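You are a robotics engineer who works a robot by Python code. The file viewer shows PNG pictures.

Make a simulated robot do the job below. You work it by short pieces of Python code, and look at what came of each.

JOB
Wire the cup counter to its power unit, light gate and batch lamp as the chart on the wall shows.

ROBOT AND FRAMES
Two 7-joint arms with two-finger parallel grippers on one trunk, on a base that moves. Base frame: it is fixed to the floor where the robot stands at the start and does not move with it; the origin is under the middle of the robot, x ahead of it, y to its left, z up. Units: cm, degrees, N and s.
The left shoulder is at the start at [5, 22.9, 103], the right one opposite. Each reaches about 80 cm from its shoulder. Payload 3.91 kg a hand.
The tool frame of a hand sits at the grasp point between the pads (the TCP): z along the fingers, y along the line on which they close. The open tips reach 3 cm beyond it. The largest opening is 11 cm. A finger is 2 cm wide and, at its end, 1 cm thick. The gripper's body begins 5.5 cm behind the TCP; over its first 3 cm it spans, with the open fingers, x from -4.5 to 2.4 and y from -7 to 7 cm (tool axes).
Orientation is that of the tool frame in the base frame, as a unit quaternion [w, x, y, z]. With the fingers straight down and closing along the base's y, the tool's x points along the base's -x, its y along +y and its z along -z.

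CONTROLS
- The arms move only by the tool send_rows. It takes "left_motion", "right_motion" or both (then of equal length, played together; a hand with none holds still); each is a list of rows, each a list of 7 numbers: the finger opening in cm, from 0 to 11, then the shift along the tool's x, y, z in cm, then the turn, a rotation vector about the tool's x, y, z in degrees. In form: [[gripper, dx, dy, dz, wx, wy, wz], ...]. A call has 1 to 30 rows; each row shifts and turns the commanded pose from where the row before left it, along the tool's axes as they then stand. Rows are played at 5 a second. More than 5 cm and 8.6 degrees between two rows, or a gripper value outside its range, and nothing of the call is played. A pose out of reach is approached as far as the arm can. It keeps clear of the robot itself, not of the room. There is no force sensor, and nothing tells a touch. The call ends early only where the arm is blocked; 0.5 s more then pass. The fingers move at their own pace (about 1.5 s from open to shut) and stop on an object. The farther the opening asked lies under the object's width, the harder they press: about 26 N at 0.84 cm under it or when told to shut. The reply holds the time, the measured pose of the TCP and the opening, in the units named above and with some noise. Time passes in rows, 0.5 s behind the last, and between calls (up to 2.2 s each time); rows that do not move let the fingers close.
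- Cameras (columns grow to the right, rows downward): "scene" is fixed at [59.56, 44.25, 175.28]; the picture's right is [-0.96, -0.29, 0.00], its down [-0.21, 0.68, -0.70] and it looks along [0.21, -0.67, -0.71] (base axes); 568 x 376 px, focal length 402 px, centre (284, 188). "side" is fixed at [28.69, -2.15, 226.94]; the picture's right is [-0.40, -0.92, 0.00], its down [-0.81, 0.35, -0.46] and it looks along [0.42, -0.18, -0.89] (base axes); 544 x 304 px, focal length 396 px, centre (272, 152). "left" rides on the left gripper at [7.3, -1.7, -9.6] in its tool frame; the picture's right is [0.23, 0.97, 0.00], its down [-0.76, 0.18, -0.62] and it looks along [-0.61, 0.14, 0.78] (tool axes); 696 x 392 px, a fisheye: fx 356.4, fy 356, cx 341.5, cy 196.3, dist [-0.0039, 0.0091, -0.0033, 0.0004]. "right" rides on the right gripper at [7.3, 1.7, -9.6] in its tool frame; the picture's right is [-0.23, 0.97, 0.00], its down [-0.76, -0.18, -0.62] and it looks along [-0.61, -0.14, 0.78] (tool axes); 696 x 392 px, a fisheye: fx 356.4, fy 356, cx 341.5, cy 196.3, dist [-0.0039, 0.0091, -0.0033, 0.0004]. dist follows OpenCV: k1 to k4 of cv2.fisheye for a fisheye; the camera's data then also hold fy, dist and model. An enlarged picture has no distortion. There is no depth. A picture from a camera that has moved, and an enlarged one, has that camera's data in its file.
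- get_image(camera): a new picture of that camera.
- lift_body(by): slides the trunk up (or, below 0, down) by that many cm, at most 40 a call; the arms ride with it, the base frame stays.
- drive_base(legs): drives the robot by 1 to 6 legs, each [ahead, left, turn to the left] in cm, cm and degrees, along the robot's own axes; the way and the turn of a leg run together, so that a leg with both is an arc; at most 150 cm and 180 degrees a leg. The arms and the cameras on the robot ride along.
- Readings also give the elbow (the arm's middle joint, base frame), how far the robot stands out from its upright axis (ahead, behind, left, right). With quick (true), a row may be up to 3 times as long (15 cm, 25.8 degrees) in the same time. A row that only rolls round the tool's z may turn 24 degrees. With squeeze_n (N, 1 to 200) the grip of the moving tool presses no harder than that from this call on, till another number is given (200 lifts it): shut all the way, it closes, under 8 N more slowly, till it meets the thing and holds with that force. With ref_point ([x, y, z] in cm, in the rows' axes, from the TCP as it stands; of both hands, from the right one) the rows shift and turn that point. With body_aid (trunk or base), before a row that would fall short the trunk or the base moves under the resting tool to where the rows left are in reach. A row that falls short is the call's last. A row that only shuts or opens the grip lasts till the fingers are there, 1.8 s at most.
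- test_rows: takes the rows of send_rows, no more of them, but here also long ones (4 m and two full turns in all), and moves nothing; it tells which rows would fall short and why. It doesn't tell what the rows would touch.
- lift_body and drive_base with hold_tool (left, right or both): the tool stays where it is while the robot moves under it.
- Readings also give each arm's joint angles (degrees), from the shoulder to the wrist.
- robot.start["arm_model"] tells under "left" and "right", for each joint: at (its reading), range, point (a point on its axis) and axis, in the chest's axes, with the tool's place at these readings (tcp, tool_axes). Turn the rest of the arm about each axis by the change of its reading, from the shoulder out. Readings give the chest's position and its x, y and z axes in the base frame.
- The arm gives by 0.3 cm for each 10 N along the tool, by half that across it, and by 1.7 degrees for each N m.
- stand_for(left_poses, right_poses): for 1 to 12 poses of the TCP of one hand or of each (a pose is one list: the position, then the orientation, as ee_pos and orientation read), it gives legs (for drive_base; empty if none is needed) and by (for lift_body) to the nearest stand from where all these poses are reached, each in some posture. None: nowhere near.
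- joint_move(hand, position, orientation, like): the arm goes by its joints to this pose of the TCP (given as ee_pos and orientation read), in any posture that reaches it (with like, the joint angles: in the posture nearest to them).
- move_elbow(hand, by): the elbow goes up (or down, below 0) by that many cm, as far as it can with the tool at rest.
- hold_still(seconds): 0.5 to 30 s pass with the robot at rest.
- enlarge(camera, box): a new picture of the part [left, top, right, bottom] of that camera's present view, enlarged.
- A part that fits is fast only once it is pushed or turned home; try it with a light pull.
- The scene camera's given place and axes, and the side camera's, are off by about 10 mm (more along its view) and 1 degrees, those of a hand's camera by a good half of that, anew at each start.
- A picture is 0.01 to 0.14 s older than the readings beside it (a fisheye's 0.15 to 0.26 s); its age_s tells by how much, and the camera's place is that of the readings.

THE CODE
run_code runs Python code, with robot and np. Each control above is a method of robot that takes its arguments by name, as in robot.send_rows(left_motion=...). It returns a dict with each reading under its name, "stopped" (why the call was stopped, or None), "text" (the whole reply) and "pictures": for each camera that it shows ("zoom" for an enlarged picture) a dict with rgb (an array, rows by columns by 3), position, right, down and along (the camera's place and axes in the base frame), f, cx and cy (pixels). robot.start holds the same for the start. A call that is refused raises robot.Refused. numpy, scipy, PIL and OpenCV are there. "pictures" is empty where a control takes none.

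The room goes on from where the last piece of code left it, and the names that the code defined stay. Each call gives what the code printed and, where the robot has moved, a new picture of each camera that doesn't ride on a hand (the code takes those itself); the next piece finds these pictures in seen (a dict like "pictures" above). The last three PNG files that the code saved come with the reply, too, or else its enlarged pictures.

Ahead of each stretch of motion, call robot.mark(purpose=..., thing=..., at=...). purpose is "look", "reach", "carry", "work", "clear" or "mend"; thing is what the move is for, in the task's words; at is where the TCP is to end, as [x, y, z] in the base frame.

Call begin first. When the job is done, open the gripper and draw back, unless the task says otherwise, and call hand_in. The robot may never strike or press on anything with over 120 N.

Request:
begin()

```text
The code runs in /workdir/runs/start0.
t: 0.0
left_ee_pos: [35.18, 2.57, 118.69]
left_orientation: [0.0, 0.001, 1.0, 0.0]
left_grip_width: 11.01
left_joint angles: [132.0, 13.5, -79.5, 77.2, -51.0, 115.2, -103.3]
left_elbow: [27.71, 28.03, 123.72]
right_ee_pos: [38.12, -29.37, 121.04]
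right_orientation: [0.0, 0.0, 1.0, 0.0]
right_grip_width: 11.01
right_joint angles: [-15.2, 143.6, 43.7, 77.3, -39.9, 111.9, -153.7]
right_elbow: [13.14, -39.98, 127.52]
trunk travel left (down, up): [-25.0, 25.3]
robot x, y, heading: [-0.15, -0.06, 0.1]
stands out: [42.7, 29.5, 34.8, 47.5]
chest position: [-0.08, -0.07, 103.18]
chest axes: [[1.0, 0.0, 0.0], [0.0, 1.0, 0.0], [0.0, 0.0, 1.0]]
at 0 s; pictures: scene, side
```

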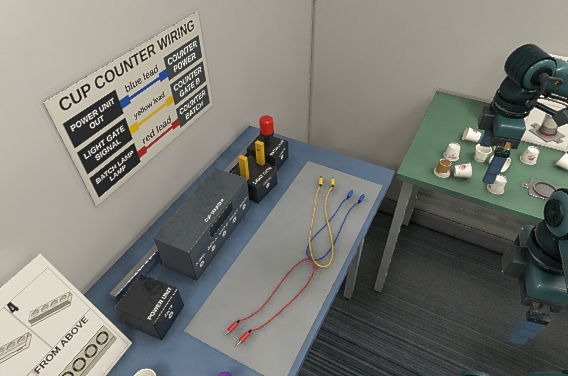

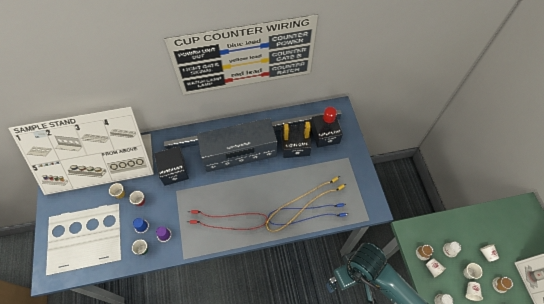

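```python
import numpy as np
from PIL import Image
print(robot.start.keys())
for c,p in robot.start['pictures'].items():
    print(c,{k:v for k,v in p.items() if k!='rgb'})
print(robot.start['text'])
r=robot.enlarge(camera='scene',box=[30,0,230,210]); Image.fromarray(r['pictures']['zoom']['rgb']).save('a.png')
r=robot.enlarge(camera='scene',box=[100,100,320,350]); Image.fromarray(r['pictures']['zoom']['rgb']).save('b.png')
r=robot.enlarge(camera='side',box=[140,90,380,270]); Image.fromarray(r['pictures']['zoom']['rgb']).save('c.png')
print({k:v for k,v in r['pictures']['zoom'].items() if k!='rgb'})
print(robot.start['arm_model'])
```

```text
dict_keys(['stopped', 'text', 't', 'left_ee_pos', 'left_orientation', 'left_grip_width', 'left_joint angles', 'left_elbow', 'right_ee_pos', 'right_orientation', 'right_grip_width', 'right_joint angles', 'right_elbow', 'trunk travel left (down, up)', 'robot x, y, heading', 'stands out', 'chest position', 'chest axes', 'pictures', 'arm_model'])
scene {'position': array([ 59.56,  44.25, 175.28]), 'right': array([-0.9555, -0.295 ,  0.    ]), 'down': array([-0.2094,  0.6782, -0.7044]), 'along': array([ 0.2078, -0.6731, -0.7098]), 'f': 401.5, 'cx': 284.0, 'cy': 188.0, 'age_s': 0.04}
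right {'position': array([ 30.91, -27.54, 130.69]), 'right': array([0.2278, 0.9737, 0.0013]), 'down': array([ 0.761 , -0.1789,  0.6236]), 'along': array([ 0.6074, -0.1411, -0.7817]), 'f': 356.4, 'cx': 341.5, 'cy': 196.3, 'fy': 356.0, 'dist': array([-0.0039,  0.0091, -0.0033,  0.0004]), 'model': 'fisheye', 'age_s': 0.247}
left {'position': array([ 27.87,   0.88, 128.25]), 'right': array([-2.273e-01,  9.738e-01, -7.000e-04]), 'down': array([0.7617, 0.1782, 0.623 ]), 'along': array([ 0.6068,  0.1412, -0.7823]), 'f': 356.4, 'cx': 341.5, 'cy': 196.3, 'fy': 356.0, 'dist': array([-0.0039,  0.0091, -0.0033,  0.0004]), 'model': 'fisheye', 'age_s': 0.225}
side {'position': array([ 28.69,  -2.15, 226.94]), 'right': array([-0.3988, -0.917 ,  0.    ]), 'down': array([-0.8136,  0.3538, -0.4613]), 'along': array([ 0.4231, -0.184 , -0.8872]), 'f': 396.2, 'cx': 272.0, 'cy': 152.0, 'age_s': 0.043}
t: 0.0
left_ee_pos: [35.18, 2.57, 118.69]
left_orientation: [0.0, 0.001, 1.0, 0.0]
left_grip_width: 11.01
left_joint angles: [132.0, 13.5, -79.5, 77.2, -51.0, 115.2, -103.3]
left_elbow: [27.71, 28.03, 123.72]
right_ee_pos: [38.12, -29.37, 121.04]
right_orientation: [0.0, 0.0, 1.0, 0.0]
right_grip_width: 11.01
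right_joint angles: [-15.2, 143.6, 43.7, 77.3, -39.9, 111.9, -153.7]
right_elbow: [13.14, -39.98, 127.52]
trunk travel left (down, up): [-25.0, 25.3]
robot x, y, heading: [-0.15, -0.06, 0.1]
stands out: [42.7, 29.5, 34.8, 47.5]
chest position: [-0.08, -0.07, 103.18]
chest axes: [[1.0, 0.0, 0.0], [0.0, 1.0, 0.0], [0.0, 0.0, 1.0]]
{'position': array([ 28.69,  -2.15, 226.94]), 'right': array([-0.3988, -0.917 ,  0.    ]), 'down': array([-0.8136,  0.3538, -0.4613]), 'along': array([ 0.4231, -0.184 , -0.8872]), 'f': 669.1, 'cx': 292.3, 'cy': 104.7, 'age_s': 0.043}
{'left': {'at': [131.97, 13.46, -79.54, 77.17, -50.95, 115.16, -103.28], 'range': [[-66.0, 170.0], [-23.0, 147.0], [-147.0, 147.0], [2.0, 144.0], [-164.0, 164.0], [-115.0, 115.0], [-172.0, 172.0]], 'point': [[5.0, 16.46, 0.0], [5.0, 22.9, 0.0], [11.73, 25.06, 6.05], [27.51, 28.2, 20.74], [30.9, 20.62, 25.96], [35.14, 2.65, 34.64], [35.14, 2.65, 29.14]], 'axis': [[0.0, -1.0, 0.0], [-0.6687, 0.0, 0.7435], [-0.7231, -0.2327, -0.6504], [0.689, -0.1766, -0.7029], [-0.2081, 0.8808, -0.4253], [0.9732, 0.2299, -0.0001], [0.0, 0.0002, 1.0]], 'slides': [False, False, False, False, False, False, False], 'tcp': [35.14, 2.65, 15.64], 'tool_axes': [[-1.0, -0.0001, 0.0], [-0.0001, 1.0, -0.0002], [0.0, -0.0002, -1.0]]}, 'right': {'at': [-15.16, 143.58, 43.7, 77.27, -39.89, 111.89, -153.66], 'range': [[-66.0, 170.0], [-23.0, 147.0], [-147.0, 147.0], [2.0, 144.0], [-164.0, 164.0], [-115.0, 115.0], [-172.0, 172.0]], 'point': [[5.0, -16.46, 0.0], [5.0, -22.9, 0.0], [6.96, -28.42, 7.22], [13.14, -40.19, 24.49], [21.17, -37.64, 29.49], [38.14, -29.25, 37.1], [38.14, -29.25, 31.6]], 'axis': [[0.0, -1.0, 0.0], [-0.9652, 0.0, 0.2616], [0.2105, -0.5937, 0.7767], [-0.5546, 0.5818, 0.5949], [0.8316, 0.4115, 0.3728], [-0.4435, 0.8963, -0.0001],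 [0.0001, -0.0001, -1.0]], 'slides': [False, False, False, False, False, False, False], 'tcp': [38.14, -29.25, 18.1], 'tool_axes': [[-1.0, 0.0002, -0.0001], [0.0002, 1.0, -0.0001], [0.0001, -0.0001, -1.0]]}}
at 0 s; pictures: a.png, b.png, c.png
```

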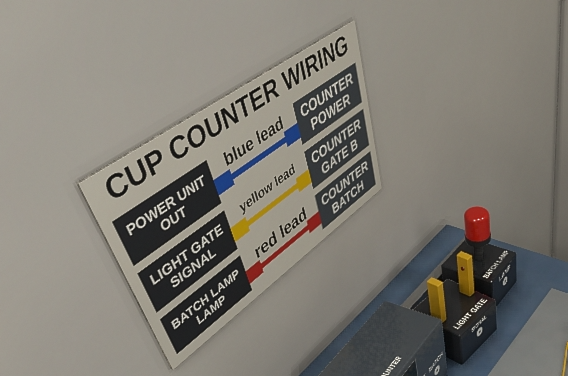

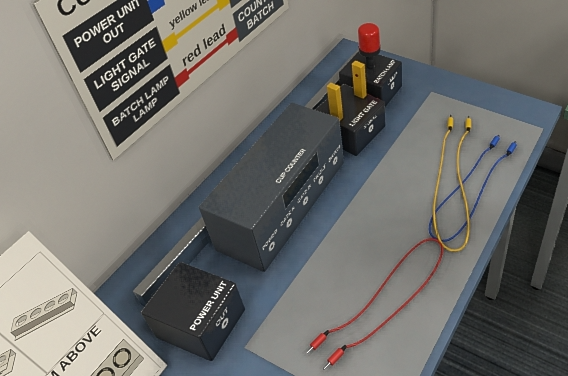

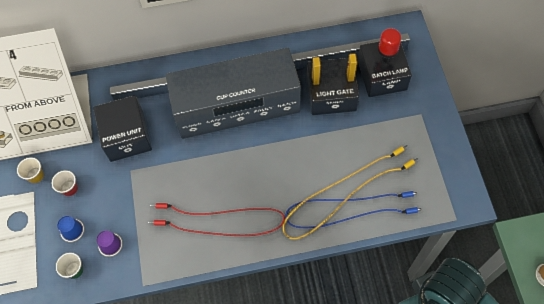

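```python
def save(p,n,s=1):
    im=Image.fromarray(p['rgb'])
    if s!=1: im=im.resize((int(im.width*s),int(im.height*s)),Image.LANCZOS)
    im.save(n)
save(robot.start['pictures']['left'],'a.png',1.5)
save(robot.start['pictures']['right'],'b.png',1.5)
r=robot.enlarge(camera='side',box=[195,120,285,175]); save(r['pictures']['zoom'],'c.png',2)
```

```text
at 0 s; pictures: a.png, b.png, c.png
```

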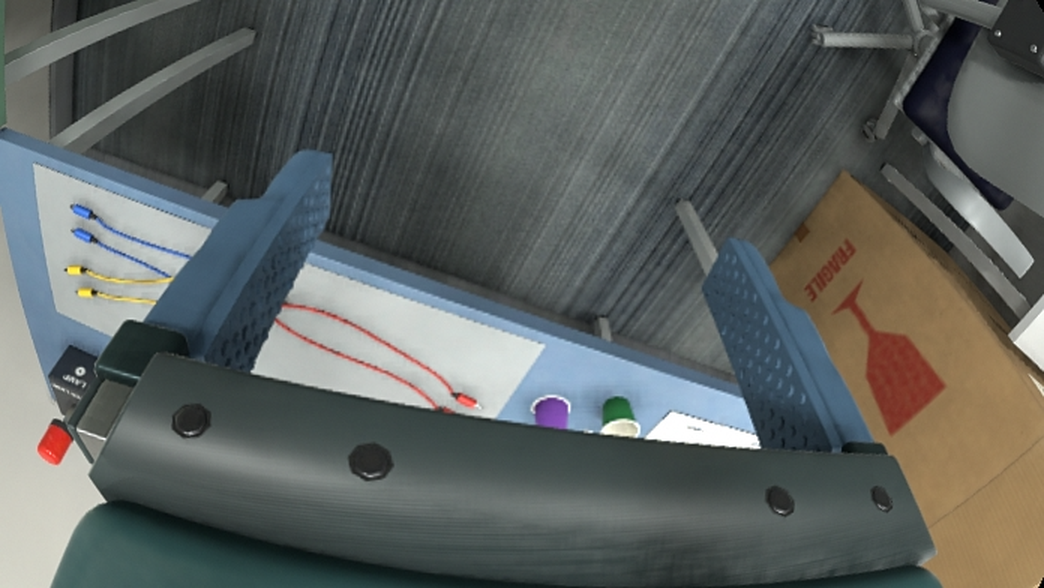

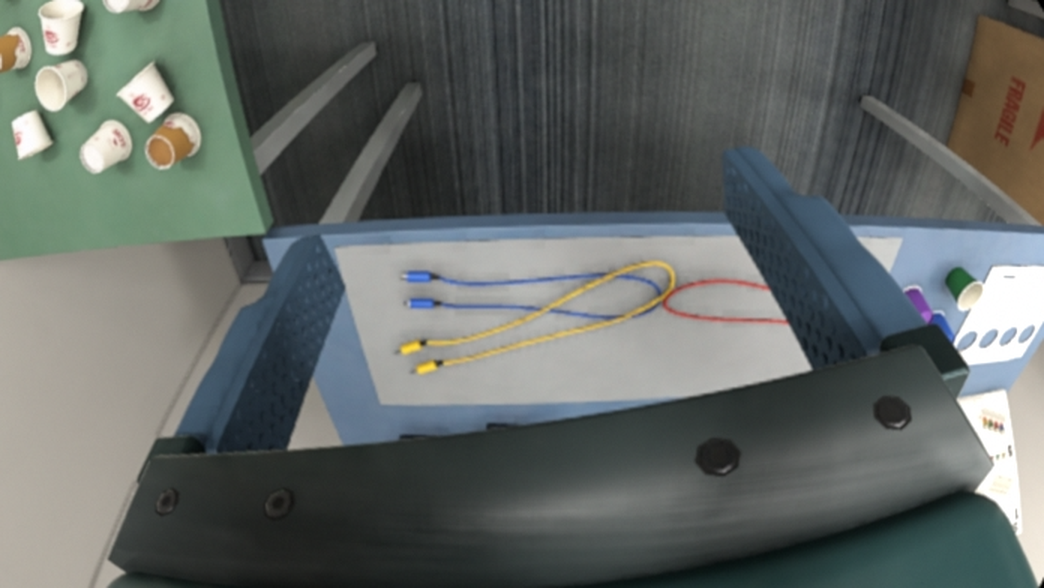

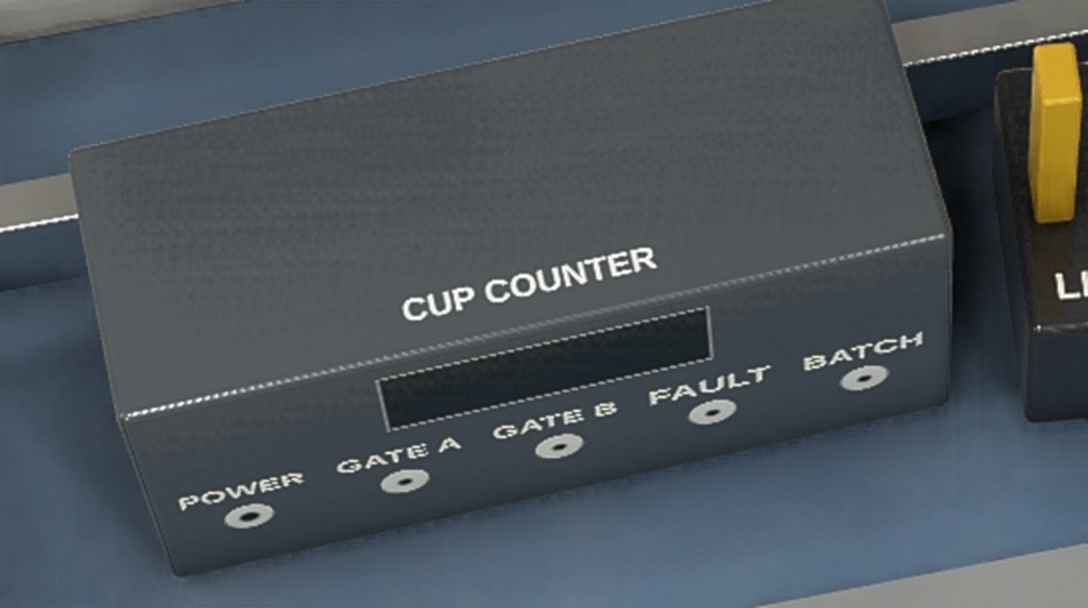

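```python
import cv2
from scipy.spatial.transform import Rotation as Rot
from scipy.optimize import least_squares
np.set_printoptions(precision=2,suppress=True,linewidth=150)
def ray(p,u,v):
    if p.get('model')=='fisheye':
        K=np.array([[p['f'],0,p['cx']],[0,p['fy'],p['cy']],[0,0,1.]])
        xd=(u-p['cx'])/p['f']; yd=(v-p['cy'])/p['fy']; td=np.hypot(xd,yd); k=p['dist']; t=td
        for _ in range(20):
            t=td/(1+k[0]*t**2+k[1]*t**4+k[2]*t**6+k[3]*t**8)
        s=np.sin(t)/max(td,1e-9); c=np.array([xd*s,yd*s,np.cos(t)])
    else:
        c=np.array([(u-p['cx'])/p['f'],(v-p['cy'])/p.get('fy',p['f']),1.])
    d=c[0]*p['right']+c[1]*p['down']+c[2]*p['along']
    return np.array(p['position'],float),d/np.linalg.norm(d)
def proj(p,X):
    d=np.array(X,float)-p['position']; c=np.array([d@p['right'],d@p['down'],d@p['along']])
    if p.get('model')=='fisheye':
        r=np.hypot(c[0],c[1]); t=np.arctan2(r,c[2]); k=p['dist']
        td=t*(1+k[0]*t**2+k[1]*t**4+k[2]*t**6+k[3]*t**8)
        return np.array([p['cx']+p['f']*td*c[0]/max(r,1e-9),p['cy']+p['fy']*td*c[1]/max(r,1e-9)])
    return np.array([p['cx']+p['f']*c[0]/c[2],p['cy']+p.get('fy',p['f'])*c[1]/c[2]])
def tri(rays):
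    A=np.zeros((3,3)); b=np.zeros(3)
    for o,d in rays:
        M=np.eye(3)-np.outer(d,d); A+=M; b+=M@o
    X=np.linalg.solve(A,b)
    return X,[float(np.linalg.norm(np.cross(X-o,d))) for o,d in rays]
def onz(p,u,v,z):
    o,d=ray(p,u,v); return o+d*(z-o[2])/d[2]
def zoom(cam,box):
    return robot.enlarge(camera=cam,box=list(map(int,box)))['pictures']['zoom']
Z={}
Z['sc1']=zoom('scene',[135,215,235,335]); Z['sc2']=zoom('scene',[210,120,310,240])
Z['sd1']=zoom('side',[260,100,360,170])
for k,n in zip(['sc1','sc2','sd1'],'abc'):
    save(Z[k],n+'.png',2); print(Z[k]['rgb'].shape,Z[k]['f'])
```

```text
(376, 568, 3) 1258.2
(376, 568, 3) 1258.2
(304, 544, 3) 1720.6
at 0 s; pictures: a.png, b.png, c.png
```

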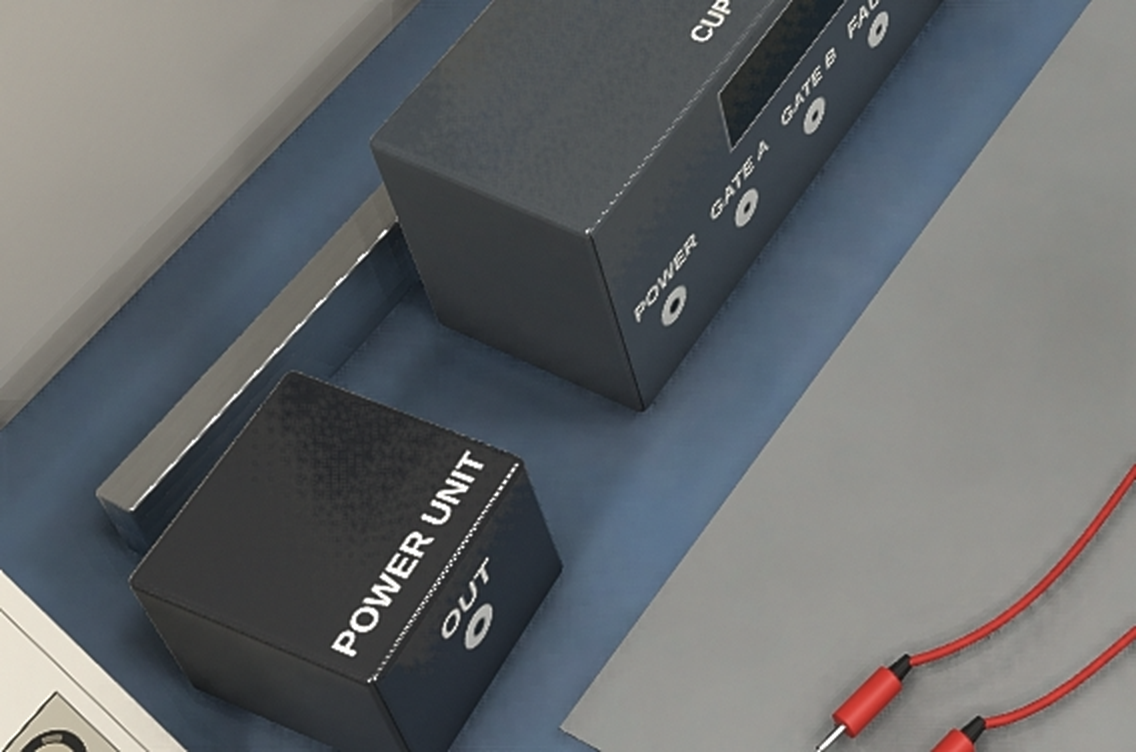

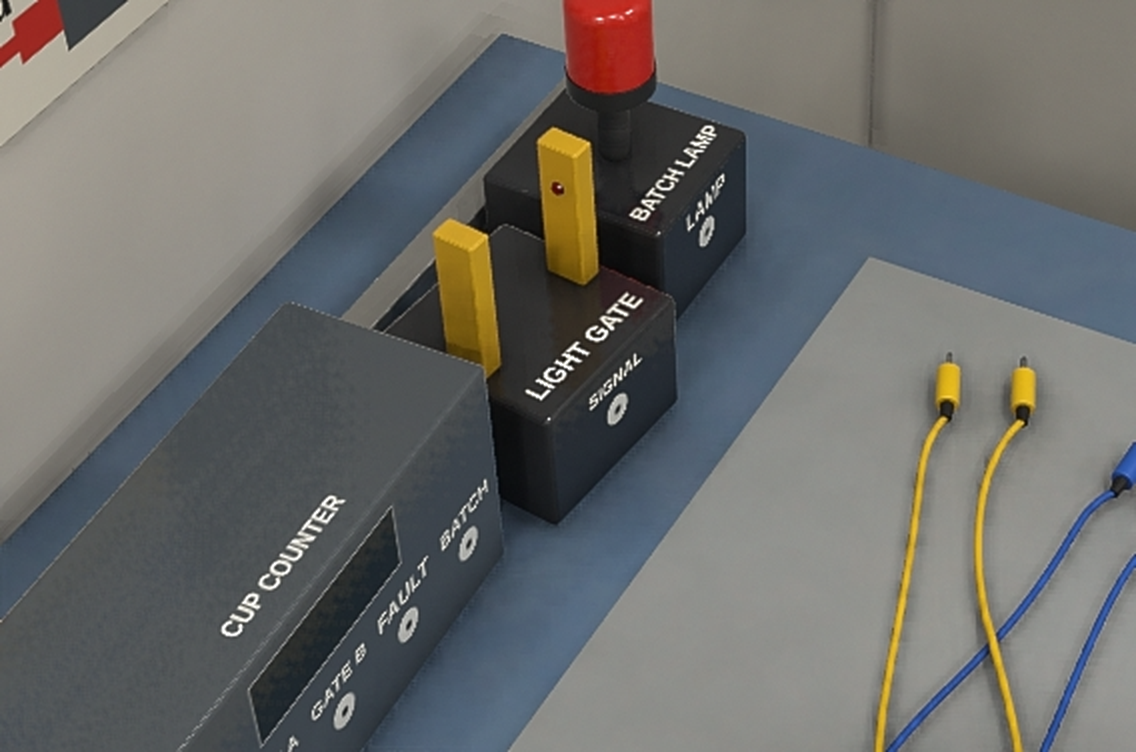

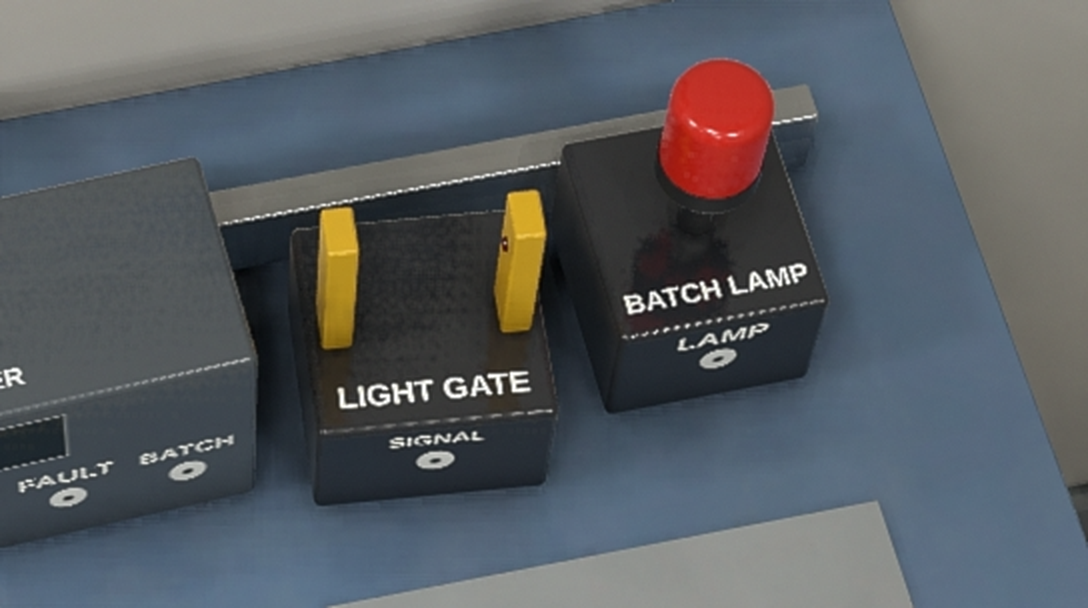

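```python
Z['sd2']=zoom('side',[145,130,245,190]); Z['sd3']=zoom('side',[175,190,265,240]); Z['sd4']=zoom('side',[275,168,365,228])
for k,n in zip(['sd2','sd3','sd4'],'abc'):
    save(Z[k],n+'.png',2); print(Z[k]['rgb'].shape,Z[k]['f'])
```

```text
(304, 544, 3) 2007.3
(304, 544, 3) 2394.7
(304, 544, 3) 2007.3
at 0 s; pictures: a.png, b.png, c.png
```

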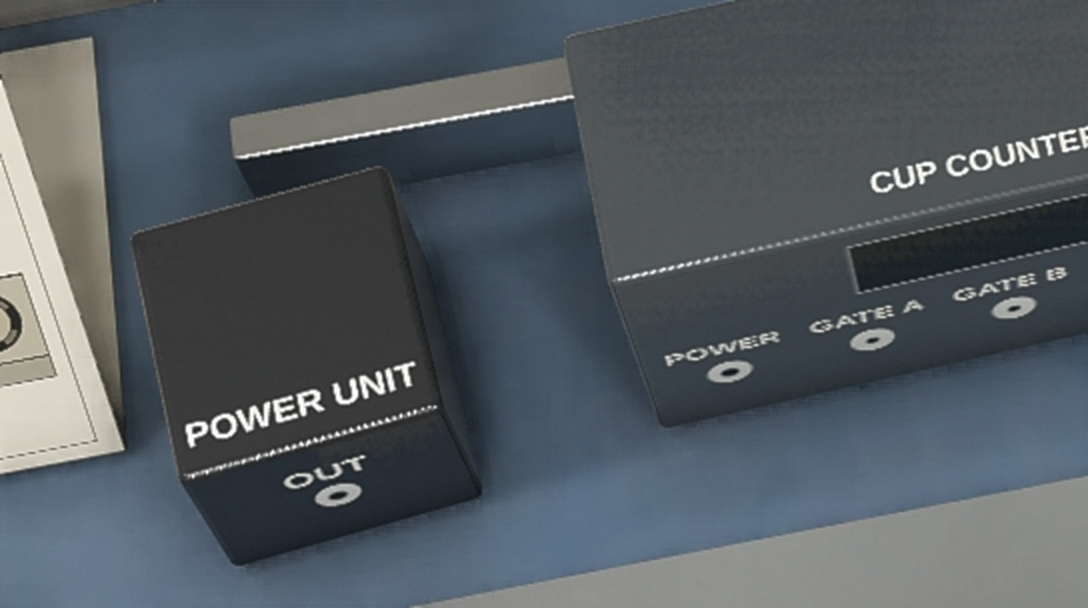

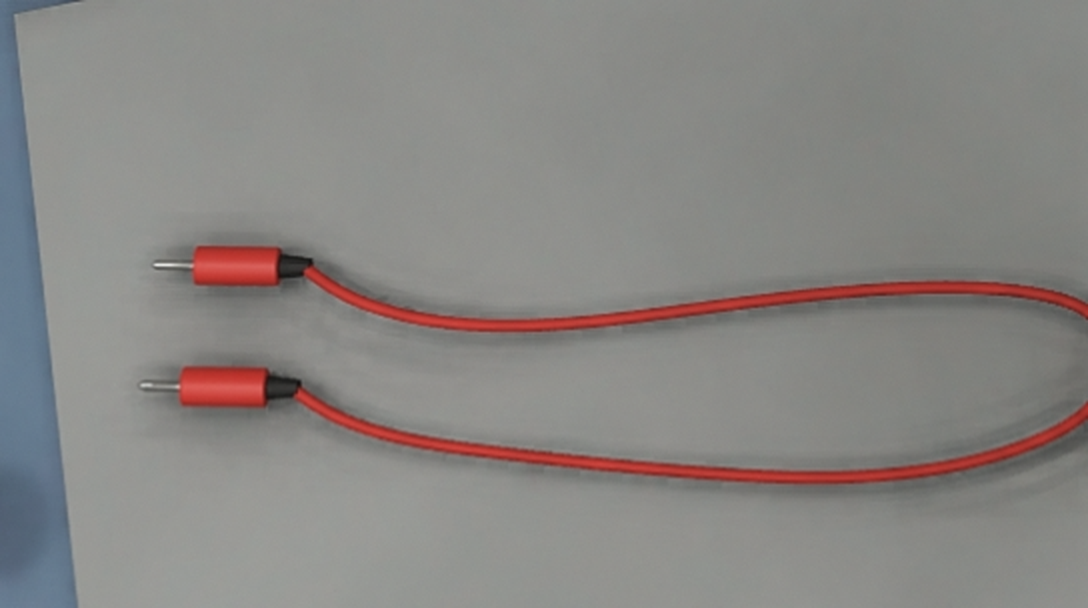

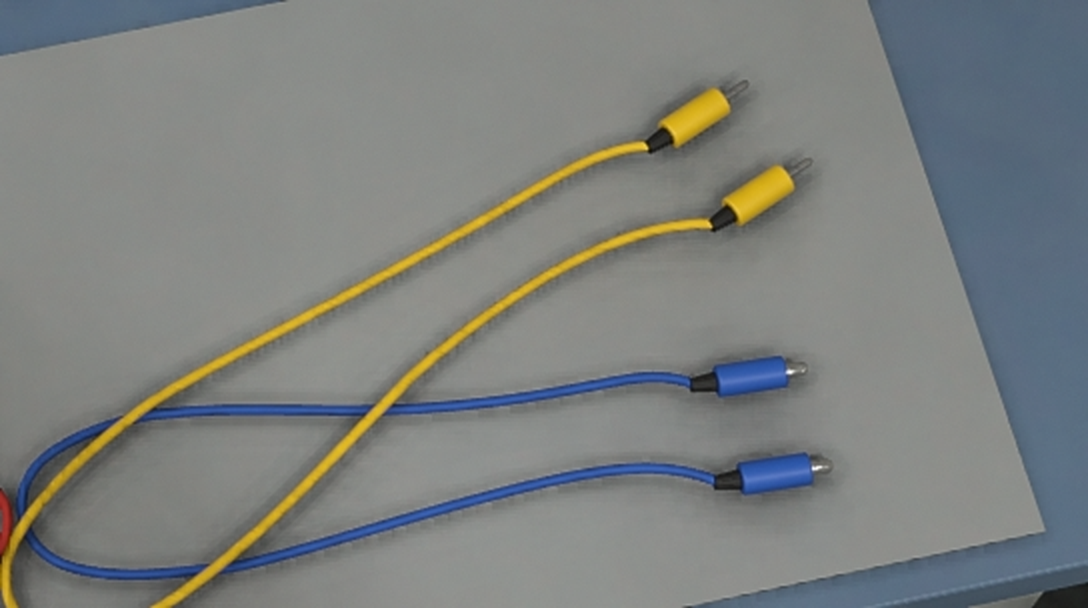

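```python
Z['sc3']=zoom('scene',[200,295,295,358]); Z['sc4']=zoom('scene',[295,165,390,228]); Z['sc5']=zoom('scene',[270,215,365,285])
for k,n in zip(['sc3','sc4','sc5'],'abc'):
    save(Z[k],n+'.png',2); print(Z[k]['rgb'].shape,Z[k]['f'])
```

```text
(376, 568, 3) 2396.5
(376, 568, 3) 2396.5
(376, 568, 3) 2156.9
at 0 s; pictures: a.png, b.png, c.png
```

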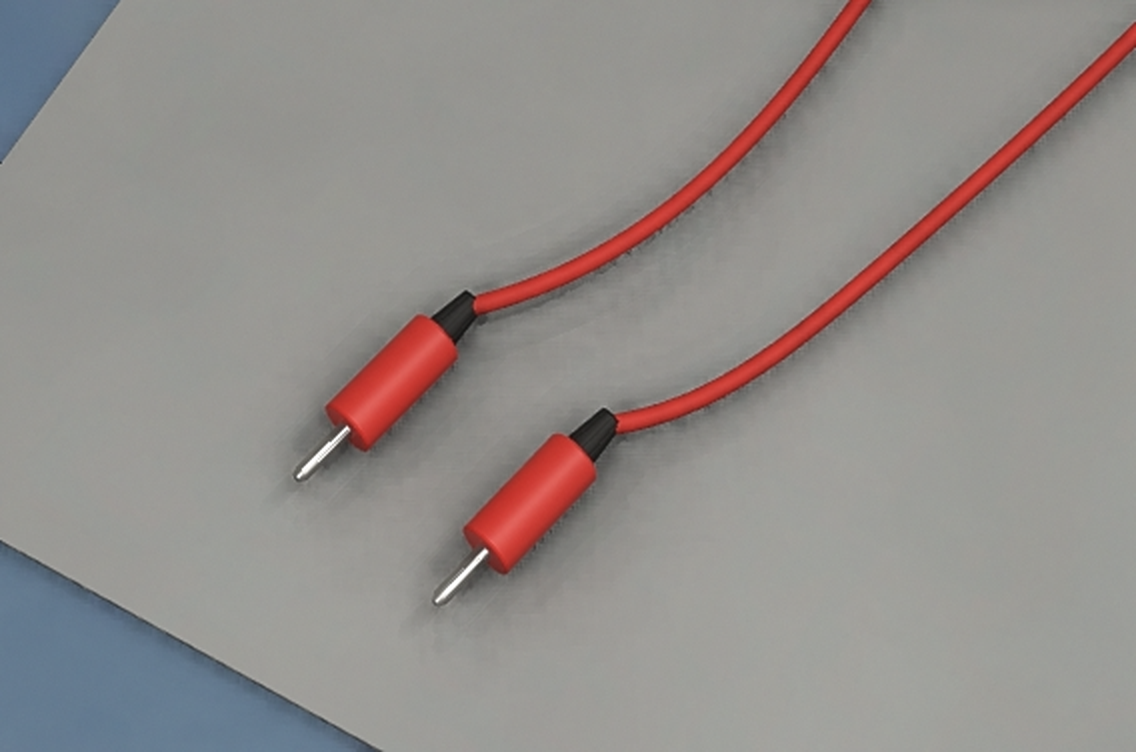

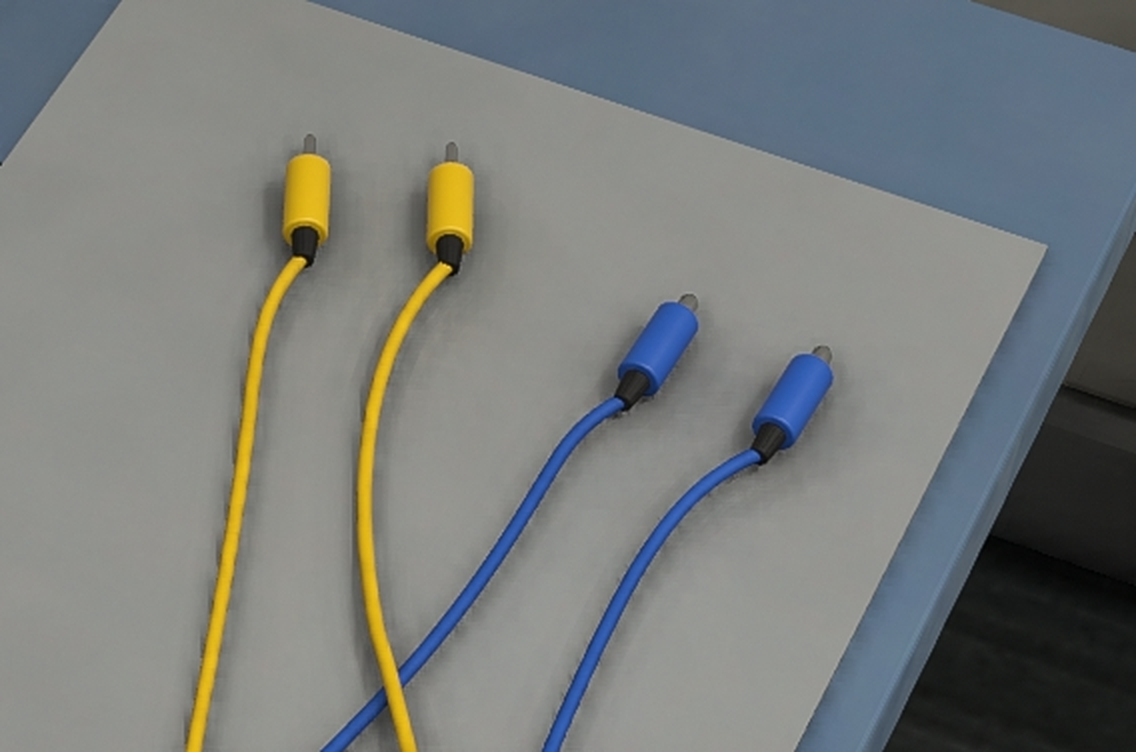

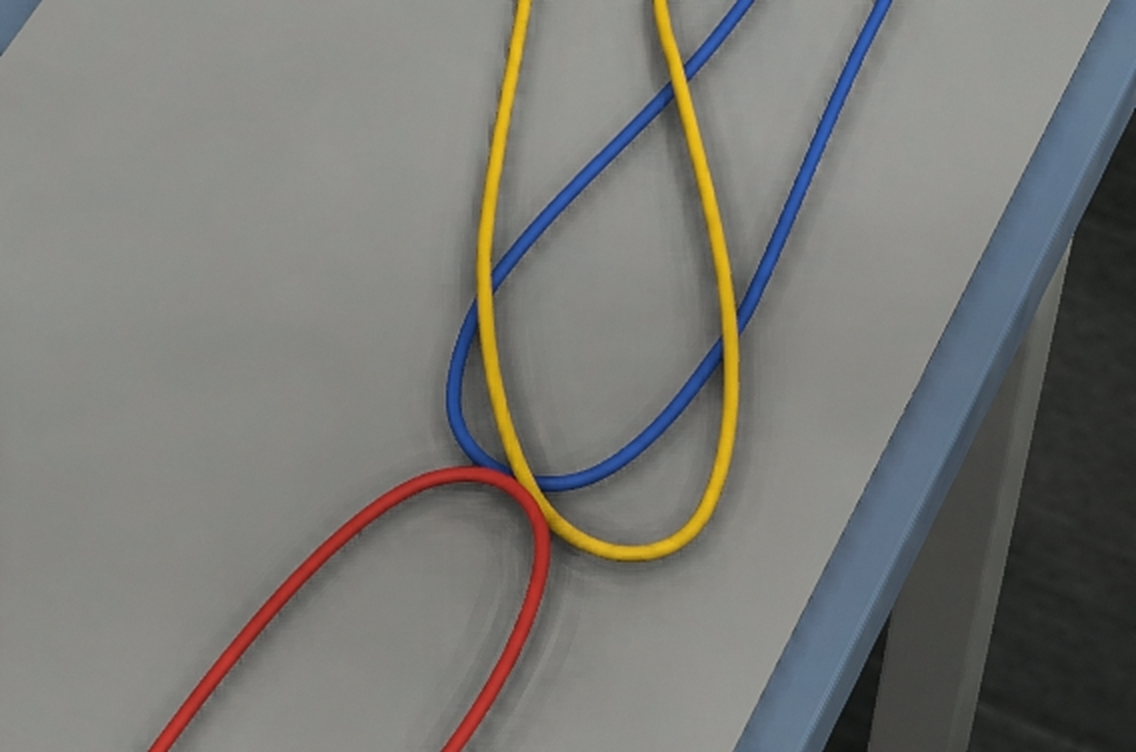

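```python
def R2(k,u,v,s=2): return ray(Z[k],u/s,v/s)
obs={
'OUT':[('sc1',479,626),('sd2',337,495)],
'POWER':[('sc1',674,305),('sd2',729,372)],
'GATEA':[('sc1',746,208),('sd2',872,340)],
'GATEB':[('sc1',814,116),('sd2',1013,308)],
'FAULT':[('sc2',408,624),('sd1',68,497)],
'BATCH':[('sc2',468,543),('sd1',187,470)],
'SIGNAL':[('sc2',617,409),('sd1',434,460)],
'LAMP':[('sc2',706,231),('sd1',717,358)],
'pu_tl':[('sc1',372,683),('sd2',184,478)],
'pu_tr':[('sc1',522,461),('sd2',439,406)],
'pu_br':[('sc1',562,568),('sd2',481,492)],
'pu_backl':[('sc1',131,585),('sd2',133,236)],
'pu_backr':[('sc1',292,371),('sd2',386,167)],
'cc_tl':[('sc1',590,234),('sd2',614,281)],
'cc_bl':[('sc1',643,410),('sd2',664,427)],
'cc_tr':[('sc2',485,368),('sd1',253,358)],
'lg_tl':[('sc2',547,421),('sd1',317,433)],
'lg_tr':[('sc2',675,299),('sd1',554,411)],
'lg_bl':[('sc2',556,523),('sd1',316,504)],
'lg_br':[('sc2',677,400),('sd1',545,484)],
'bl_tl':[('sc2',657,234),('sd1',622,338)],
'bl_tr':[('sc2',745,134),('sd1',826,299)],
'bl_br':[('sc2',745,236),('sd1',806,374)],
'r1_tip':[('sc3',297,479),('sd3',153,265)],
'r1_front':[('sc3',347,429),('sd3',194,265)],
'r1_back':[('sc3',438,333),('sd3',279,267)],
'r1_end':[('sc3',473,301),('sd3',312,267)],
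'r2_tip':[('sc3',435,603),('sd3',139,386)],
'r2_front':[('sc3',486,551),('sd3',181,386)],
'r2_back':[('sc3',577,451),('sd3',267,387)],
'r2_end':[('sc3',612,418),('sd3',300,387)],
'y1_tip':[('sc4',310,135),('sd4',748,84)],
'y1_back':[('sc4',305,234),('sd4',667,135)],
'y1_end':[('sc4',304,260),('sd4',648,146)],
'y2_tip':[('sc4',452,143),('sd4',812,161)],
'y2_back':[('sc4',450,242),('sd4',731,212)],
'y2_end':[('sc4',449,268),('sd4',712,224)],
'b1_tip':[('sc4',692,295),('sd4',807,368)],
'b1_back':[('sc4',638,378),('sd4',717,381)],
'b1_end':[('sc4',624,403),('sd4',692,384)],
'b2_tip':[('sc4',826,347),('sd4',832,464)],
'b2_back':[('sc4',773,431),('sd4',740,478)],
'b2_end':[('sc4',760,457),('sd4',715,482)],
'mat_bl':[('sc1',561,727),('sd3',15,15)],
'mat_br':[('sc2',869,257),('sd1',877,501)],
'mat_fr':[('sc4',1048,245),('sd4',1044,530)],
}
P={}
for k,o in obs.items():
    X,e=tri([R2(*a) for a in o]); P[k]=X; print(k,X,np.round(e,2))
def yaw(a,b):
    d=P[b]-P[a]; return np.degrees(np.arctan2(d[1],d[0])),np.linalg.norm(d)
for a,b in [('pu_tl','pu_tr'),('POWER','BATCH'),('cc_tl','cc_tr'),('lg_tl','lg_tr'),('bl_tl','bl_tr'),('mat_bl','mat_br'),('r1_end','r1_tip'),('r2_end','r2_tip'),('y1_end','y1_tip'),('y2_end','y2_tip'),('b1_end','b1_tip'),('b2_end','b2_tip'),('r1_back','r1_front')]: print(a,b,yaw(a,b))
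```

```text
OUT [99.7   7.97 85.68] [0.6 0.6]
POWER [98.79 -7.54 85.62] [0.49 0.49]
GATEA [ 97.97 -13.14  85.5 ] [0.45 0.45]
GATEB [ 97.08 -18.7   85.54] [0.42 0.42]
FAULT [ 96.2  -24.3   85.59] [0.38 0.38]
BATCH [ 95.34 -29.87  85.59] [0.34 0.34]
SIGNAL [ 91.33 -40.54  85.66] [0.26 0.26]
LAMP [ 91.08 -55.09  85.51] [0.17 0.17]
pu_tl [100.57  12.7   89.69] [0.62 0.62]
pu_tr [99.57  3.08 89.86] [0.59 0.59]
pu_br [99.55  3.04 81.63] [0.66 0.66]
pu_backl [111.56  11.69  88.96] [0.67 0.67]
pu_backr [110.58   1.82  89.13] [0.58 0.58]
cc_tl [99.63 -4.58 94.31] [0.5 0.5]
cc_bl [99.43 -4.51 81.79] [0.51 0.51]
cc_tr [ 95.03 -32.97  94.5 ] [0.35 0.35]
lg_tl [ 93.01 -35.27  89.36] [0.28 0.28]
lg_tr [ 89.86 -45.65  89.13] [0.28 0.28]
lg_bl [ 93.01 -35.44  81.96] [0.33 0.33]
lg_br [ 89.9  -45.91  81.63] [0.24 0.24]
bl_tl [ 92.24 -50.28  88.96] [0.15 0.15]
bl_tr [ 90.38 -59.94  88.72] [0.21 0.21]
bl_br [ 90.44 -60.25  81.1 ] [0.24 0.24]
r1_tip [86.06  7.69 82.98] [0.57 0.57]
r1_front [85.47  6.5  83.15] [0.57 0.57]
r1_back [84.44  4.07 83.09] [0.51 0.51]
r1_end [84.07  3.13 82.92] [0.53 0.53]
r2_tip [82.42  9.3  83.21] [0.55 0.55]
r2_front [81.82  8.1  83.38] [0.57 0.57]
r2_back [80.8   5.66 83.33] [0.52 0.52]
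r2_end [80.43  4.74 83.18] [0.54 0.54]
y1_tip [ 76.6  -52.55  82.65] [0.09 0.09]
y1_back [ 75.84 -48.58  82.78] [0.15 0.15]
y1_end [ 75.7  -47.69  82.7 ] [0.2 0.2]
y2_tip [ 72.69 -53.25  82.8 ] [0.08 0.08]
y2_back [ 71.95 -49.3   82.91] [0.14 0.14]
y2_end [ 71.81 -48.42  82.82] [0.17 0.17]
b1_tip [ 65.18 -48.88  83.23] [0.07 0.07]
b1_back [ 66.05 -45.53  83.12] [0.13 0.13]
b1_end [ 66.29 -44.61  83.06] [0.18 0.18]
b2_tip [ 61.43 -47.88  83.36] [0.09 0.09]
b2_back [ 62.29 -44.48  83.33] [0.12 0.12]
b2_end [ 62.5  -43.56  83.25] [0.16 0.16]
mat_bl [96.35  9.22 81.82] [0.62 0.62]
mat_br [ 82.96 -59.92  81.63] [0.12 0.12]
mat_fr [ 56.21 -54.07  82.8 ] [0.04 0.04]
pu_tl pu_tr (np.float64(-95.97090326882766), np.float64(9.671143514312078))
POWER BATCH (np.float64(-98.784007827285), np.float64(22.59284105247917))
cc_tl cc_tr (np.float64(-99.19925822254949), np.float64(28.763725085829783))
lg_tl lg_tr (np.float64(-106.8628765034516), np.float64(10.849921861725027))
bl_tl bl_tr (np.float64(-100.90097233188652), np.float64(9.84243296097443))
mat_bl mat_br (np.float64(-100.95905057156709), np.float64(70.42978125247548))
r1_end r1_tip (np.float64(66.4350701839448), np.float64(4.972966302928148))
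r2_end r2_tip (np.float64(66.39515113175631), np.float64(4.975537680692643))
y1_end y1_tip (np.float64(-79.45732072335268), np.float64(4.94915097746575))
y2_end y2_tip (np.float64(-79.61123927026716), np.float64(4.9124711819350155))
b1_end b1_tip (np.float64(-104.54343813617102), np.float64(4.408938805009033))
b2_end b2_tip (np.float64(-103.96449379252986), np.float64(4.454357796879038))
r1_back r1_front (np.float64(67.03170981472174), np.float64(2.643400083875021))
at 0 s; pictures: none, as the robot has not moved
```

```python
ez=np.array([0,0,1.])
def adir(psi): return np.array([np.cos(np.radians(psi)),np.sin(np.radians(psi)),0])
def Rtool(psi,th=25):
    a=adir(psi); t=np.radians(th)
    z=a*np.sin(t)-ez*np.cos(t); x=-a*np.cos(t)-ez*np.sin(t); return np.column_stack([x,np.cross(z,x),z])
def quat(R):
    q=Rot.from_matrix(R).as_quat(); return [float(q[3]),float(q[0]),float(q[1]),float(q[2])]
def Rq(q): return Rot.from_quat([q[1],q[2],q[3],q[0]]).as_matrix()
def pose(c,psi,th=25,d=2.2):
    R=Rtool(psi,th); return [float(v) for v in (np.array(c)-d*R[:,2])]+quat(R)
def ins(k,psi): return pose(P[k]-1.6*adir(psi),psi)
Rp=[pose(P['y1_back'],-79.5),pose(P['y2_back'],-79.5),ins('SIGNAL',-17),ins('GATEB',-9),pose(P['r1_back'],66.4),pose(P['r2_back'],66.4),ins('BATCH',-9),ins('LAMP',-11)]
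Lp=[pose(P['b1_back'],-104),pose(P['b2_back'],-104),ins('POWER',-9),ins('OUT',-6)]
print(robot.stand_for(left_poses=Lp,right_poses=Rp)['text'])
print(robot.stand_for(right_poses=Rp+Lp)['text'])
sd=robot.start['pictures']['side']; rc=robot.start['pictures']['right']; sc=robot.start['pictures']['scene']; lc=robot.start['pictures']['left']
print('green corner',tri([ray(sd,392,220),ray(rc,272/1.5,222/1.5),ray(sc,397,172)]))
print('table FR',tri([ray(sd,395,219),ray(rc,263/1.5,238/1.5),ray(sc,394,171)]))
print('table FL',onz(sd,30,299,82))
print('feet',onz(rc,372/1.5,48/1.5,0),onz(rc,415/1.5,88/1.5,0),onz(rc,865/1.5,100/1.5,0),onz(lc,682/1.5,203/1.5,0),onz(lc,250/1.5,35/1.5,0))
print('box',onz(lc,845/1.5,172/1.5,0),onz(lc,845/1.5,172/1.5,40),'chair',onz(lc,815/1.5,35/1.5,0),onz(lc,870/1.5,130/1.5,0))
```

```text
legs: [[45.0, -15.0, 0.0], [0.0, 0.0, -15.0]]
by: 0.0
legs: [[45.0, 7.5, 0.0]]
by: 0.0
green corner (array([ 52.58, -61.28,  82.68]), [0.7564916642358122, 1.2148072659380582, 0.5706331158473255])
table FR (array([ 53.4 , -62.86,  82.28]), [0.73088098650141, 0.719947795174433, 0.04311717714634068])
table FL [78.65 67.33 82.  ]
feet [ 49.04 -67.01   0.  ] [ 62.3  -59.77   0.  ] [86.16 63.39  0.  ] [84.5  62.95  0.  ] [ 61.2  -58.99   0.  ]
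box [ 59.46 109.73   0.  ] [49.6  75.78 40.  ] chair [26.64 80.31  0.  ] [ 44.33 111.11   0.  ]
at 0 s; pictures: scene, side
```

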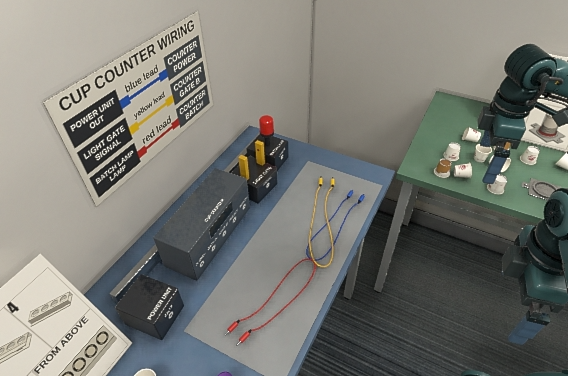

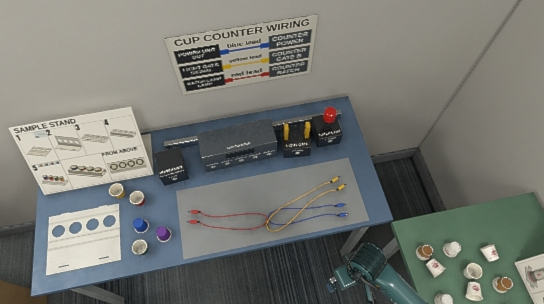

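```python
AM=robot.start['arm_model']
def fk(hand,q):
    m=AM[hand]; R=np.eye(3); t=np.zeros(3); pts=[]
    for i in range(7):
        ax=np.array(m['axis'][i]); ax=ax/np.linalg.norm(ax); p=np.array(m['point'][i])
        pts.append(R@p+t)
        Ri=Rot.from_rotvec(ax*np.radians(q[i]-m['at'][i])).as_matrix()
        t=t+R@(p-Ri@p); R=R@Ri
    return R@np.array(m['tcp'])+t, R@np.array(m['tool_axes']).T, pts
def ik(hand,pos,R,q0,w=0.01):
    rg=np.array(AM[hand]['range']); q0=np.clip(q0,rg[:,0]+.5,rg[:,1]-.5)
    def f(q):
        p,Rr,_=fk(hand,q); return np.r_[p-pos,np.degrees(Rot.from_matrix(Rr.T@R).as_rotvec())*.5,w*(q-q0)*.1]
    s=least_squares(f,q0,bounds=(rg[:,0],rg[:,1]),max_nfev=60); return s.x,np.linalg.norm(s.fun[:6])
nT=adir(-11); lT=adir(79)
for nr,lr in [(36,-4),(39,-4),(42,-4)]:
    c=nr*nT+lr*lT+103.18*ez; Rb=Rot.from_euler('z',-11,degrees=True).as_matrix(); print('stand',c)
    for hand,PP in (('right',Rp),('left',Lp)):
        for p in PP:
            pos=Rb.T@(np.array(p[:3])-c); R=Rb.T@Rq(p[3:])
            q,e=ik(hand,pos,R,np.array([60,60,0,70,0,60,0.])*1.0)
            sh=np.array(AM[hand]['point'][1]); print(hand,round(np.linalg.norm(pos-19*R[:,2]-sh),1),np.round(q),round(e,2),fk(hand,q)[2][3])
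```

```text
stand [ 34.58 -10.8  103.18]
right 39.5 [  80.   49.  -79.  107. -117.  109.  -59.] 0.0 [ 26.59 -44.95  -3.53]
right 35.8 [  75.   55.  -74.  116. -117.  112.  -57.] 0.0 [ 24.   -47.04  -4.61]
right 46.3 [  59.   22.  -38.   89.   36. -105.   41.] 0.0 [ 30.8  -33.53 -13.66]
right 54.4 [  61.  -17.  -29.   62.    5. -101.   32.] 0.0 [ 31.54 -12.72 -12.54]
right 54.8 [  70.  -19.  -62.   60. -121.   83.  172.] 0.0 [ 32.29 -11.05  -8.93]
right 52.7 [  59.  -23.  -53.   69. -136.   92.  172.] 0.57 [ 29.62  -9.31 -13.2 ]
right 50.2 [  61.    4.  -37.   77.   25. -103.   34.] 0.0 [ 32.87 -24.09 -13.66]
right 49.4 [ 61.  40. -37.  80.  50. -92.  20.] 0.0 [ 27.36 -41.7  -10.57]
left 53.5 [ 85. -20. -86.  66. -93.  69. 171.] 0.0 [33.4  10.53 -2.37]
left 50.9 [  63.  -23.  -66.   75. -122.   89.  172.] 0.41 [ 30.19   9.11 -11.84]
left 47.5 [  60.   18.  -39.   85.   34. -104.   37.] 0.0 [ 31.64  31.33 -13.56]
left 45.4 [ 59.  43. -40.  92.  51. -96.  34.] 0.0 [ 25.91  43.17 -10.81]
stand [ 37.52 -11.37 103.18]
right 36.5 [  77.   52.  -76.  114. -117.  112.  -55.] 0.0 [ 25.28 -46.04  -4.28]
right 32.8 [  71.   57.  -70.  123. -117.  114.  -54.] 0.0 [ 22.6  -47.96  -5.23]
right 43.3 [  59.   28.  -43.   97.   41. -106.   47.] 0.0 [ 29.82 -36.11 -13.22]
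right 51.8 [  67.   -5.  -50.   72.   29. -102.   49.] 0.0 [ 33.72 -18.6  -11.02]
right 52.7 [  60.  -22.  -53.   69. -136.   92.  172.] 0.0 [ 29.86  -9.66 -13.1 ]
right 50.7 [  53.  -23.  -52.   77. -141.   96.  172.] 1.64 [ 28.01  -9.33 -15.85]
right 47.3 [  59.    8.  -40.   86.   28. -107.   39.] 0.0 [ 32.27 -25.81 -14.6 ]
right 46.4 [ 59.  46. -40.  89.  54. -92.  25.] 0.0 [ 25.2  -44.13 -10.29]
left 51.7 [  66.  -23.  -68.   72. -119.   86.  172.] 0.13 [ 30.74   9.08 -10.56]
left 49.2 [  56.  -23.  -64.   82. -128.   93.  172.] 1.7 [ 28.66   9.14 -14.69]
left 44.6 [  60.   23.  -43.   94.   40. -105.   44.] 0.0 [ 30.82  33.91 -13.31]
left 42.5 [ 58.  49. -42. 100.  55. -95.  39.] 0.0 [ 23.9   45.39 -10.1 ]
stand [ 40.47 -11.94 103.18]
right 33.5 [  74.   54.  -73.  121. -116.  114.  -52.] 0.0 [ 24.   -46.97  -4.96]
right 29.8 [  71.   60.  -71.  129. -115.  115.  -50.] 0.0 [ 21.25 -48.9   -4.99]
right 40.3 [  59.   32.  -46.  105.   46. -106.   54.] 0.0 [ 28.86 -38.34 -12.55]
right 49.2 [  65.   -3.  -53.   80.   32. -106.   54.] 0.0 [ 33.57 -19.9  -11.82]
right 50.6 [  53.  -23.  -51.   76. -142.   97.  172.] 0.8 [ 28.07  -9.35 -15.79]
right 48.9 [  47.  -23.  -52.   84. -145.  100.  172.] 2.67 [ 26.2   -9.33 -18.2 ]
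right 44.5 [  59.   12.  -44.   94.   33. -109.   46.] 0.0 [ 31.91 -27.95 -14.67]
right 43.5 [ 58.  52. -42.  97.  58. -92.  30.] 0.0 [ 22.99 -46.33  -9.6 ]
left 50.0 [  59.  -23.  -65.   79. -126.   91.  172.] 1.42 [ 29.27   9.12 -13.65]
left 47.7 [  50.  -23.  -63.   88. -133.   96.  172.] 2.92 [ 26.81   9.14 -17.32]
left 41.6 [  60.   28.  -47.  102.   44. -106.   50.] 0.0 [ 30.01  36.17 -12.77]
left 39.5 [ 57.  54. -43. 107.  58. -95.  43.] 0.0 [21.87 47.26 -9.31]
at 0 s; pictures: none, as the robot has not moved
```

```python
def ikm(hand,pos,R,q0):
    rg=np.array(AM[hand]['range']); mid=rg.mean(1); hw=(rg[:,1]-rg[:,0])/2
    def f(q):
        p,Rr,_=fk(hand,q); return np.r_[p-pos,np.degrees(Rot.from_matrix(Rr.T@R).as_rotvec())*.5,0.1*((q-mid)/hw)**3]
    s=least_squares(f,np.clip(q0,rg[:,0]+.5,rg[:,1]-.5),bounds=(rg[:,0],rg[:,1]),max_nfev=100); return s.x,np.linalg.norm(s.fun[:6])
Rb=Rot.from_euler('z',-11,degrees=True).as_matrix()
for nr,lr,h in [(39,-4,8),(39,-4,15)]:
    c=nr*nT+lr*lT+(103.18+h)*ez; print('stand',c)
    for hand,PP in (('right',Rp),('left',Lp)):
        for p in PP:
            pos=Rb.T@(np.array(p[:3])-c); R=Rb.T@Rq(p[3:])
            q,e=ikm(hand,pos,R,np.array([60,40,-50,80,50,-95,40.]))
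            sh=np.array(AM[hand]['point'][1]); print(hand,round(np.linalg.norm(pos-19*R[:,2]-sh),1),np.round(q),round(e,2),fk(hand,q)[2][3]+[0,0,c[2]])
```

```text
stand [ 37.52 -11.37 111.18]
right 37.6 [  85.   51. -102.  112.   63.  -94.  132.] 0.0 [ 26.   -45.69 109.04]
right 34.0 [  84.   57. -101.  120.   61.  -95.  134.] 0.0 [ 23.33 -47.86 108.73]
right 43.7 [ 80.  40. -88.  96.  59. -76.  66.] 0.0 [ 29.75 -41.16 106.82]
right 52.1 [ 82.   4. -90.  70.  60. -76.  68.] 0.0 [ 35.76 -22.95 106.83]
right 53.4 [ 74. -14. -87.  66.  72. -65.   2.] 0.0 [ 33.55 -13.71 103.09]
right 51.5 [ 74. -14. -88.  73.  69. -66.  10.] 0.0 [ 33.43 -13.58 102.84]
right 47.7 [ 81.  23. -89.  85.  60. -75.  64.] 0.0 [ 34.01 -33.05 106.69]
right 46.8 [ 71.  54. -75.  87.  65. -69.  35.] 0.0 [ 23.86 -46.88 105.34]
left 52.4 [ 72. -19. -89.  70.  74. -66.  -5.] 0.0 [ 32.27  10.8  102.52]
left 50.0 [ 71. -18. -90.  78.  70. -67.   3.] 0.0 [ 32.27  11.22 101.97]
left 45.0 [ 80.  35. -87.  93.  59. -75.  63.] 0.0 [ 31.03  39.22 106.6 ]
left 42.9 [ 68.  57. -72.  98.  60. -74.  47.] 0.0 [ 22.57  47.7  104.77]
stand [ 37.52 -11.37 118.18]
right 39.9 [ 68.  49. -93. 106.  51. -92. 130.] 0.0 [ 25.29 -44.94 109.97]
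right 36.5 [ 65.  55. -91. 114.  49. -93. 132.] 0.0 [ 22.57 -47.11 109.81]
right 45.3 [ 67.  38. -82.  92.  49. -73.  65.] 0.0 [ 28.83 -40.25 108.38]
right 53.5 [ 71.   2. -87.  66.  49. -73.  66.] 0.0 [ 34.41 -22.08 108.2 ]
right 55.0 [ 64. -15. -86.  59.  64. -61.  -3.] 0.0 [ 31.45 -12.93 105.29]
right 53.1 [ 62. -15. -87.  67.  59. -63.   5.] 0.0 [ 31.1  -13.13 104.47]
right 49.2 [ 69.  21. -84.  80.  49. -72.  62.] 0.0 [ 32.82 -32.16 107.93]
right 48.3 [ 60.  51. -69.  83.  58. -63.  33.] 0.0 [ 23.49 -45.75 108.14]
left 54.0 [ 61. -20. -88.  63.  64. -64. -11.] 0.0 [ 29.8   10.41 104.25]
left 51.6 [ 58. -18. -89.  72.  59. -66.  -3.] 0.0 [ 29.46  11.2  103.02]
left 46.5 [ 67.  33. -82.  88.  50. -72.  61.] 0.0 [ 30.02  38.29 108.08]
left 44.4 [ 59.  54. -72.  94.  53. -66.  48.] 0.0 [ 22.26  46.88 108.59]
at 0 s; pictures: none, as the robot has not moved
```

```python
robot.mark(purpose='reach',thing='yellow lead',at=[69.5,-47.5,131])
r=robot.drive_base(legs=[[38.3,-7.7,-11]]); print(r['text'])
r=robot.lift_body(by=10); print(r['text'])
H=[]
def grab(cam):
    r=robot.get_image(camera=cam); return r
gl=grab('left'); gr=grab('right'); print(gl.keys()); print(gl['text'])
def show(p,n,s=1.5,rot=True):
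    im=Image.fromarray(p['rgb']); im=im.resize((int(im.width*s),int(im.height*s)),Image.LANCZOS); im.save(n)
show(gl['pictures']['left'],'a.png'); show(gr['pictures']['right'],'b.png')
```

```text
t: 2.7
left_ee_pos: [72.62, -15.56, 118.72]
left_orientation: [0.0, 0.097, 0.995, 0.001]
left_grip_width: 11.01
left_joint angles: [132.0, 13.4, -79.5, 77.2, -50.9, 115.2, -103.3]
left_elbow: [70.12, 11.13, 123.86]
right_ee_pos: [69.54, -47.32, 121.16]
right_orientation: [0.0, 0.097, 0.995, 0.0]
right_grip_width: 11.01
right_joint angles: [-15.2, 143.6, 43.7, 77.3, -39.9, 111.9, -153.7]
right_elbow: [43.08, -53.34, 127.58]
trunk travel left (down, up): [-25.0, 25.3]
robot x, y, heading: [37.64, -11.04, -10.9]
stands out: [42.7, 29.5, 34.8, 47.5]
chest position: [37.69, -11.36, 103.08]
chest axes: [[0.9815, -0.1916, -0.0002], [0.1916, 0.9815, -0.0001], [0.0003, 0.0, 1.0]]
t: 4.5
left_ee_pos: [72.64, -15.51, 128.59]
left_orientation: [0.0, 0.096, 0.995, 0.001]
left_grip_width: 11.01
left_joint angles: [131.9, 13.6, -79.7, 77.4, -50.9, 115.0, -103.2]
left_elbow: [70.27, 11.39, 133.82]
right_ee_pos: [69.53, -47.27, 131.06]
right_orientation: [0.0, 0.097, 0.995, 0.0]
right_grip_width: 11.01
right_joint angles: [-15.2, 143.5, 43.7, 77.4, -40.0, 111.8, -153.6]
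right_elbow: [43.21, -53.17, 137.51]
trunk travel left (down, up): [-35.0, 15.3]
robot x, y, heading: [37.68, -11.06, -11.0]
stands out: [42.7, 29.5, 34.8, 47.6]
chest position: [37.71, -11.3, 113.07]
chest axes: [[0.9814, -0.1918, -0.0002], [0.1918, 0.9814, 0.0], [0.0002, -0.0001, 1.0]]
dict_keys(['stopped', 'text', 'taken', 'pictures'])
taken
at 5 s; pictures: scene, side, a.png, b.png
```

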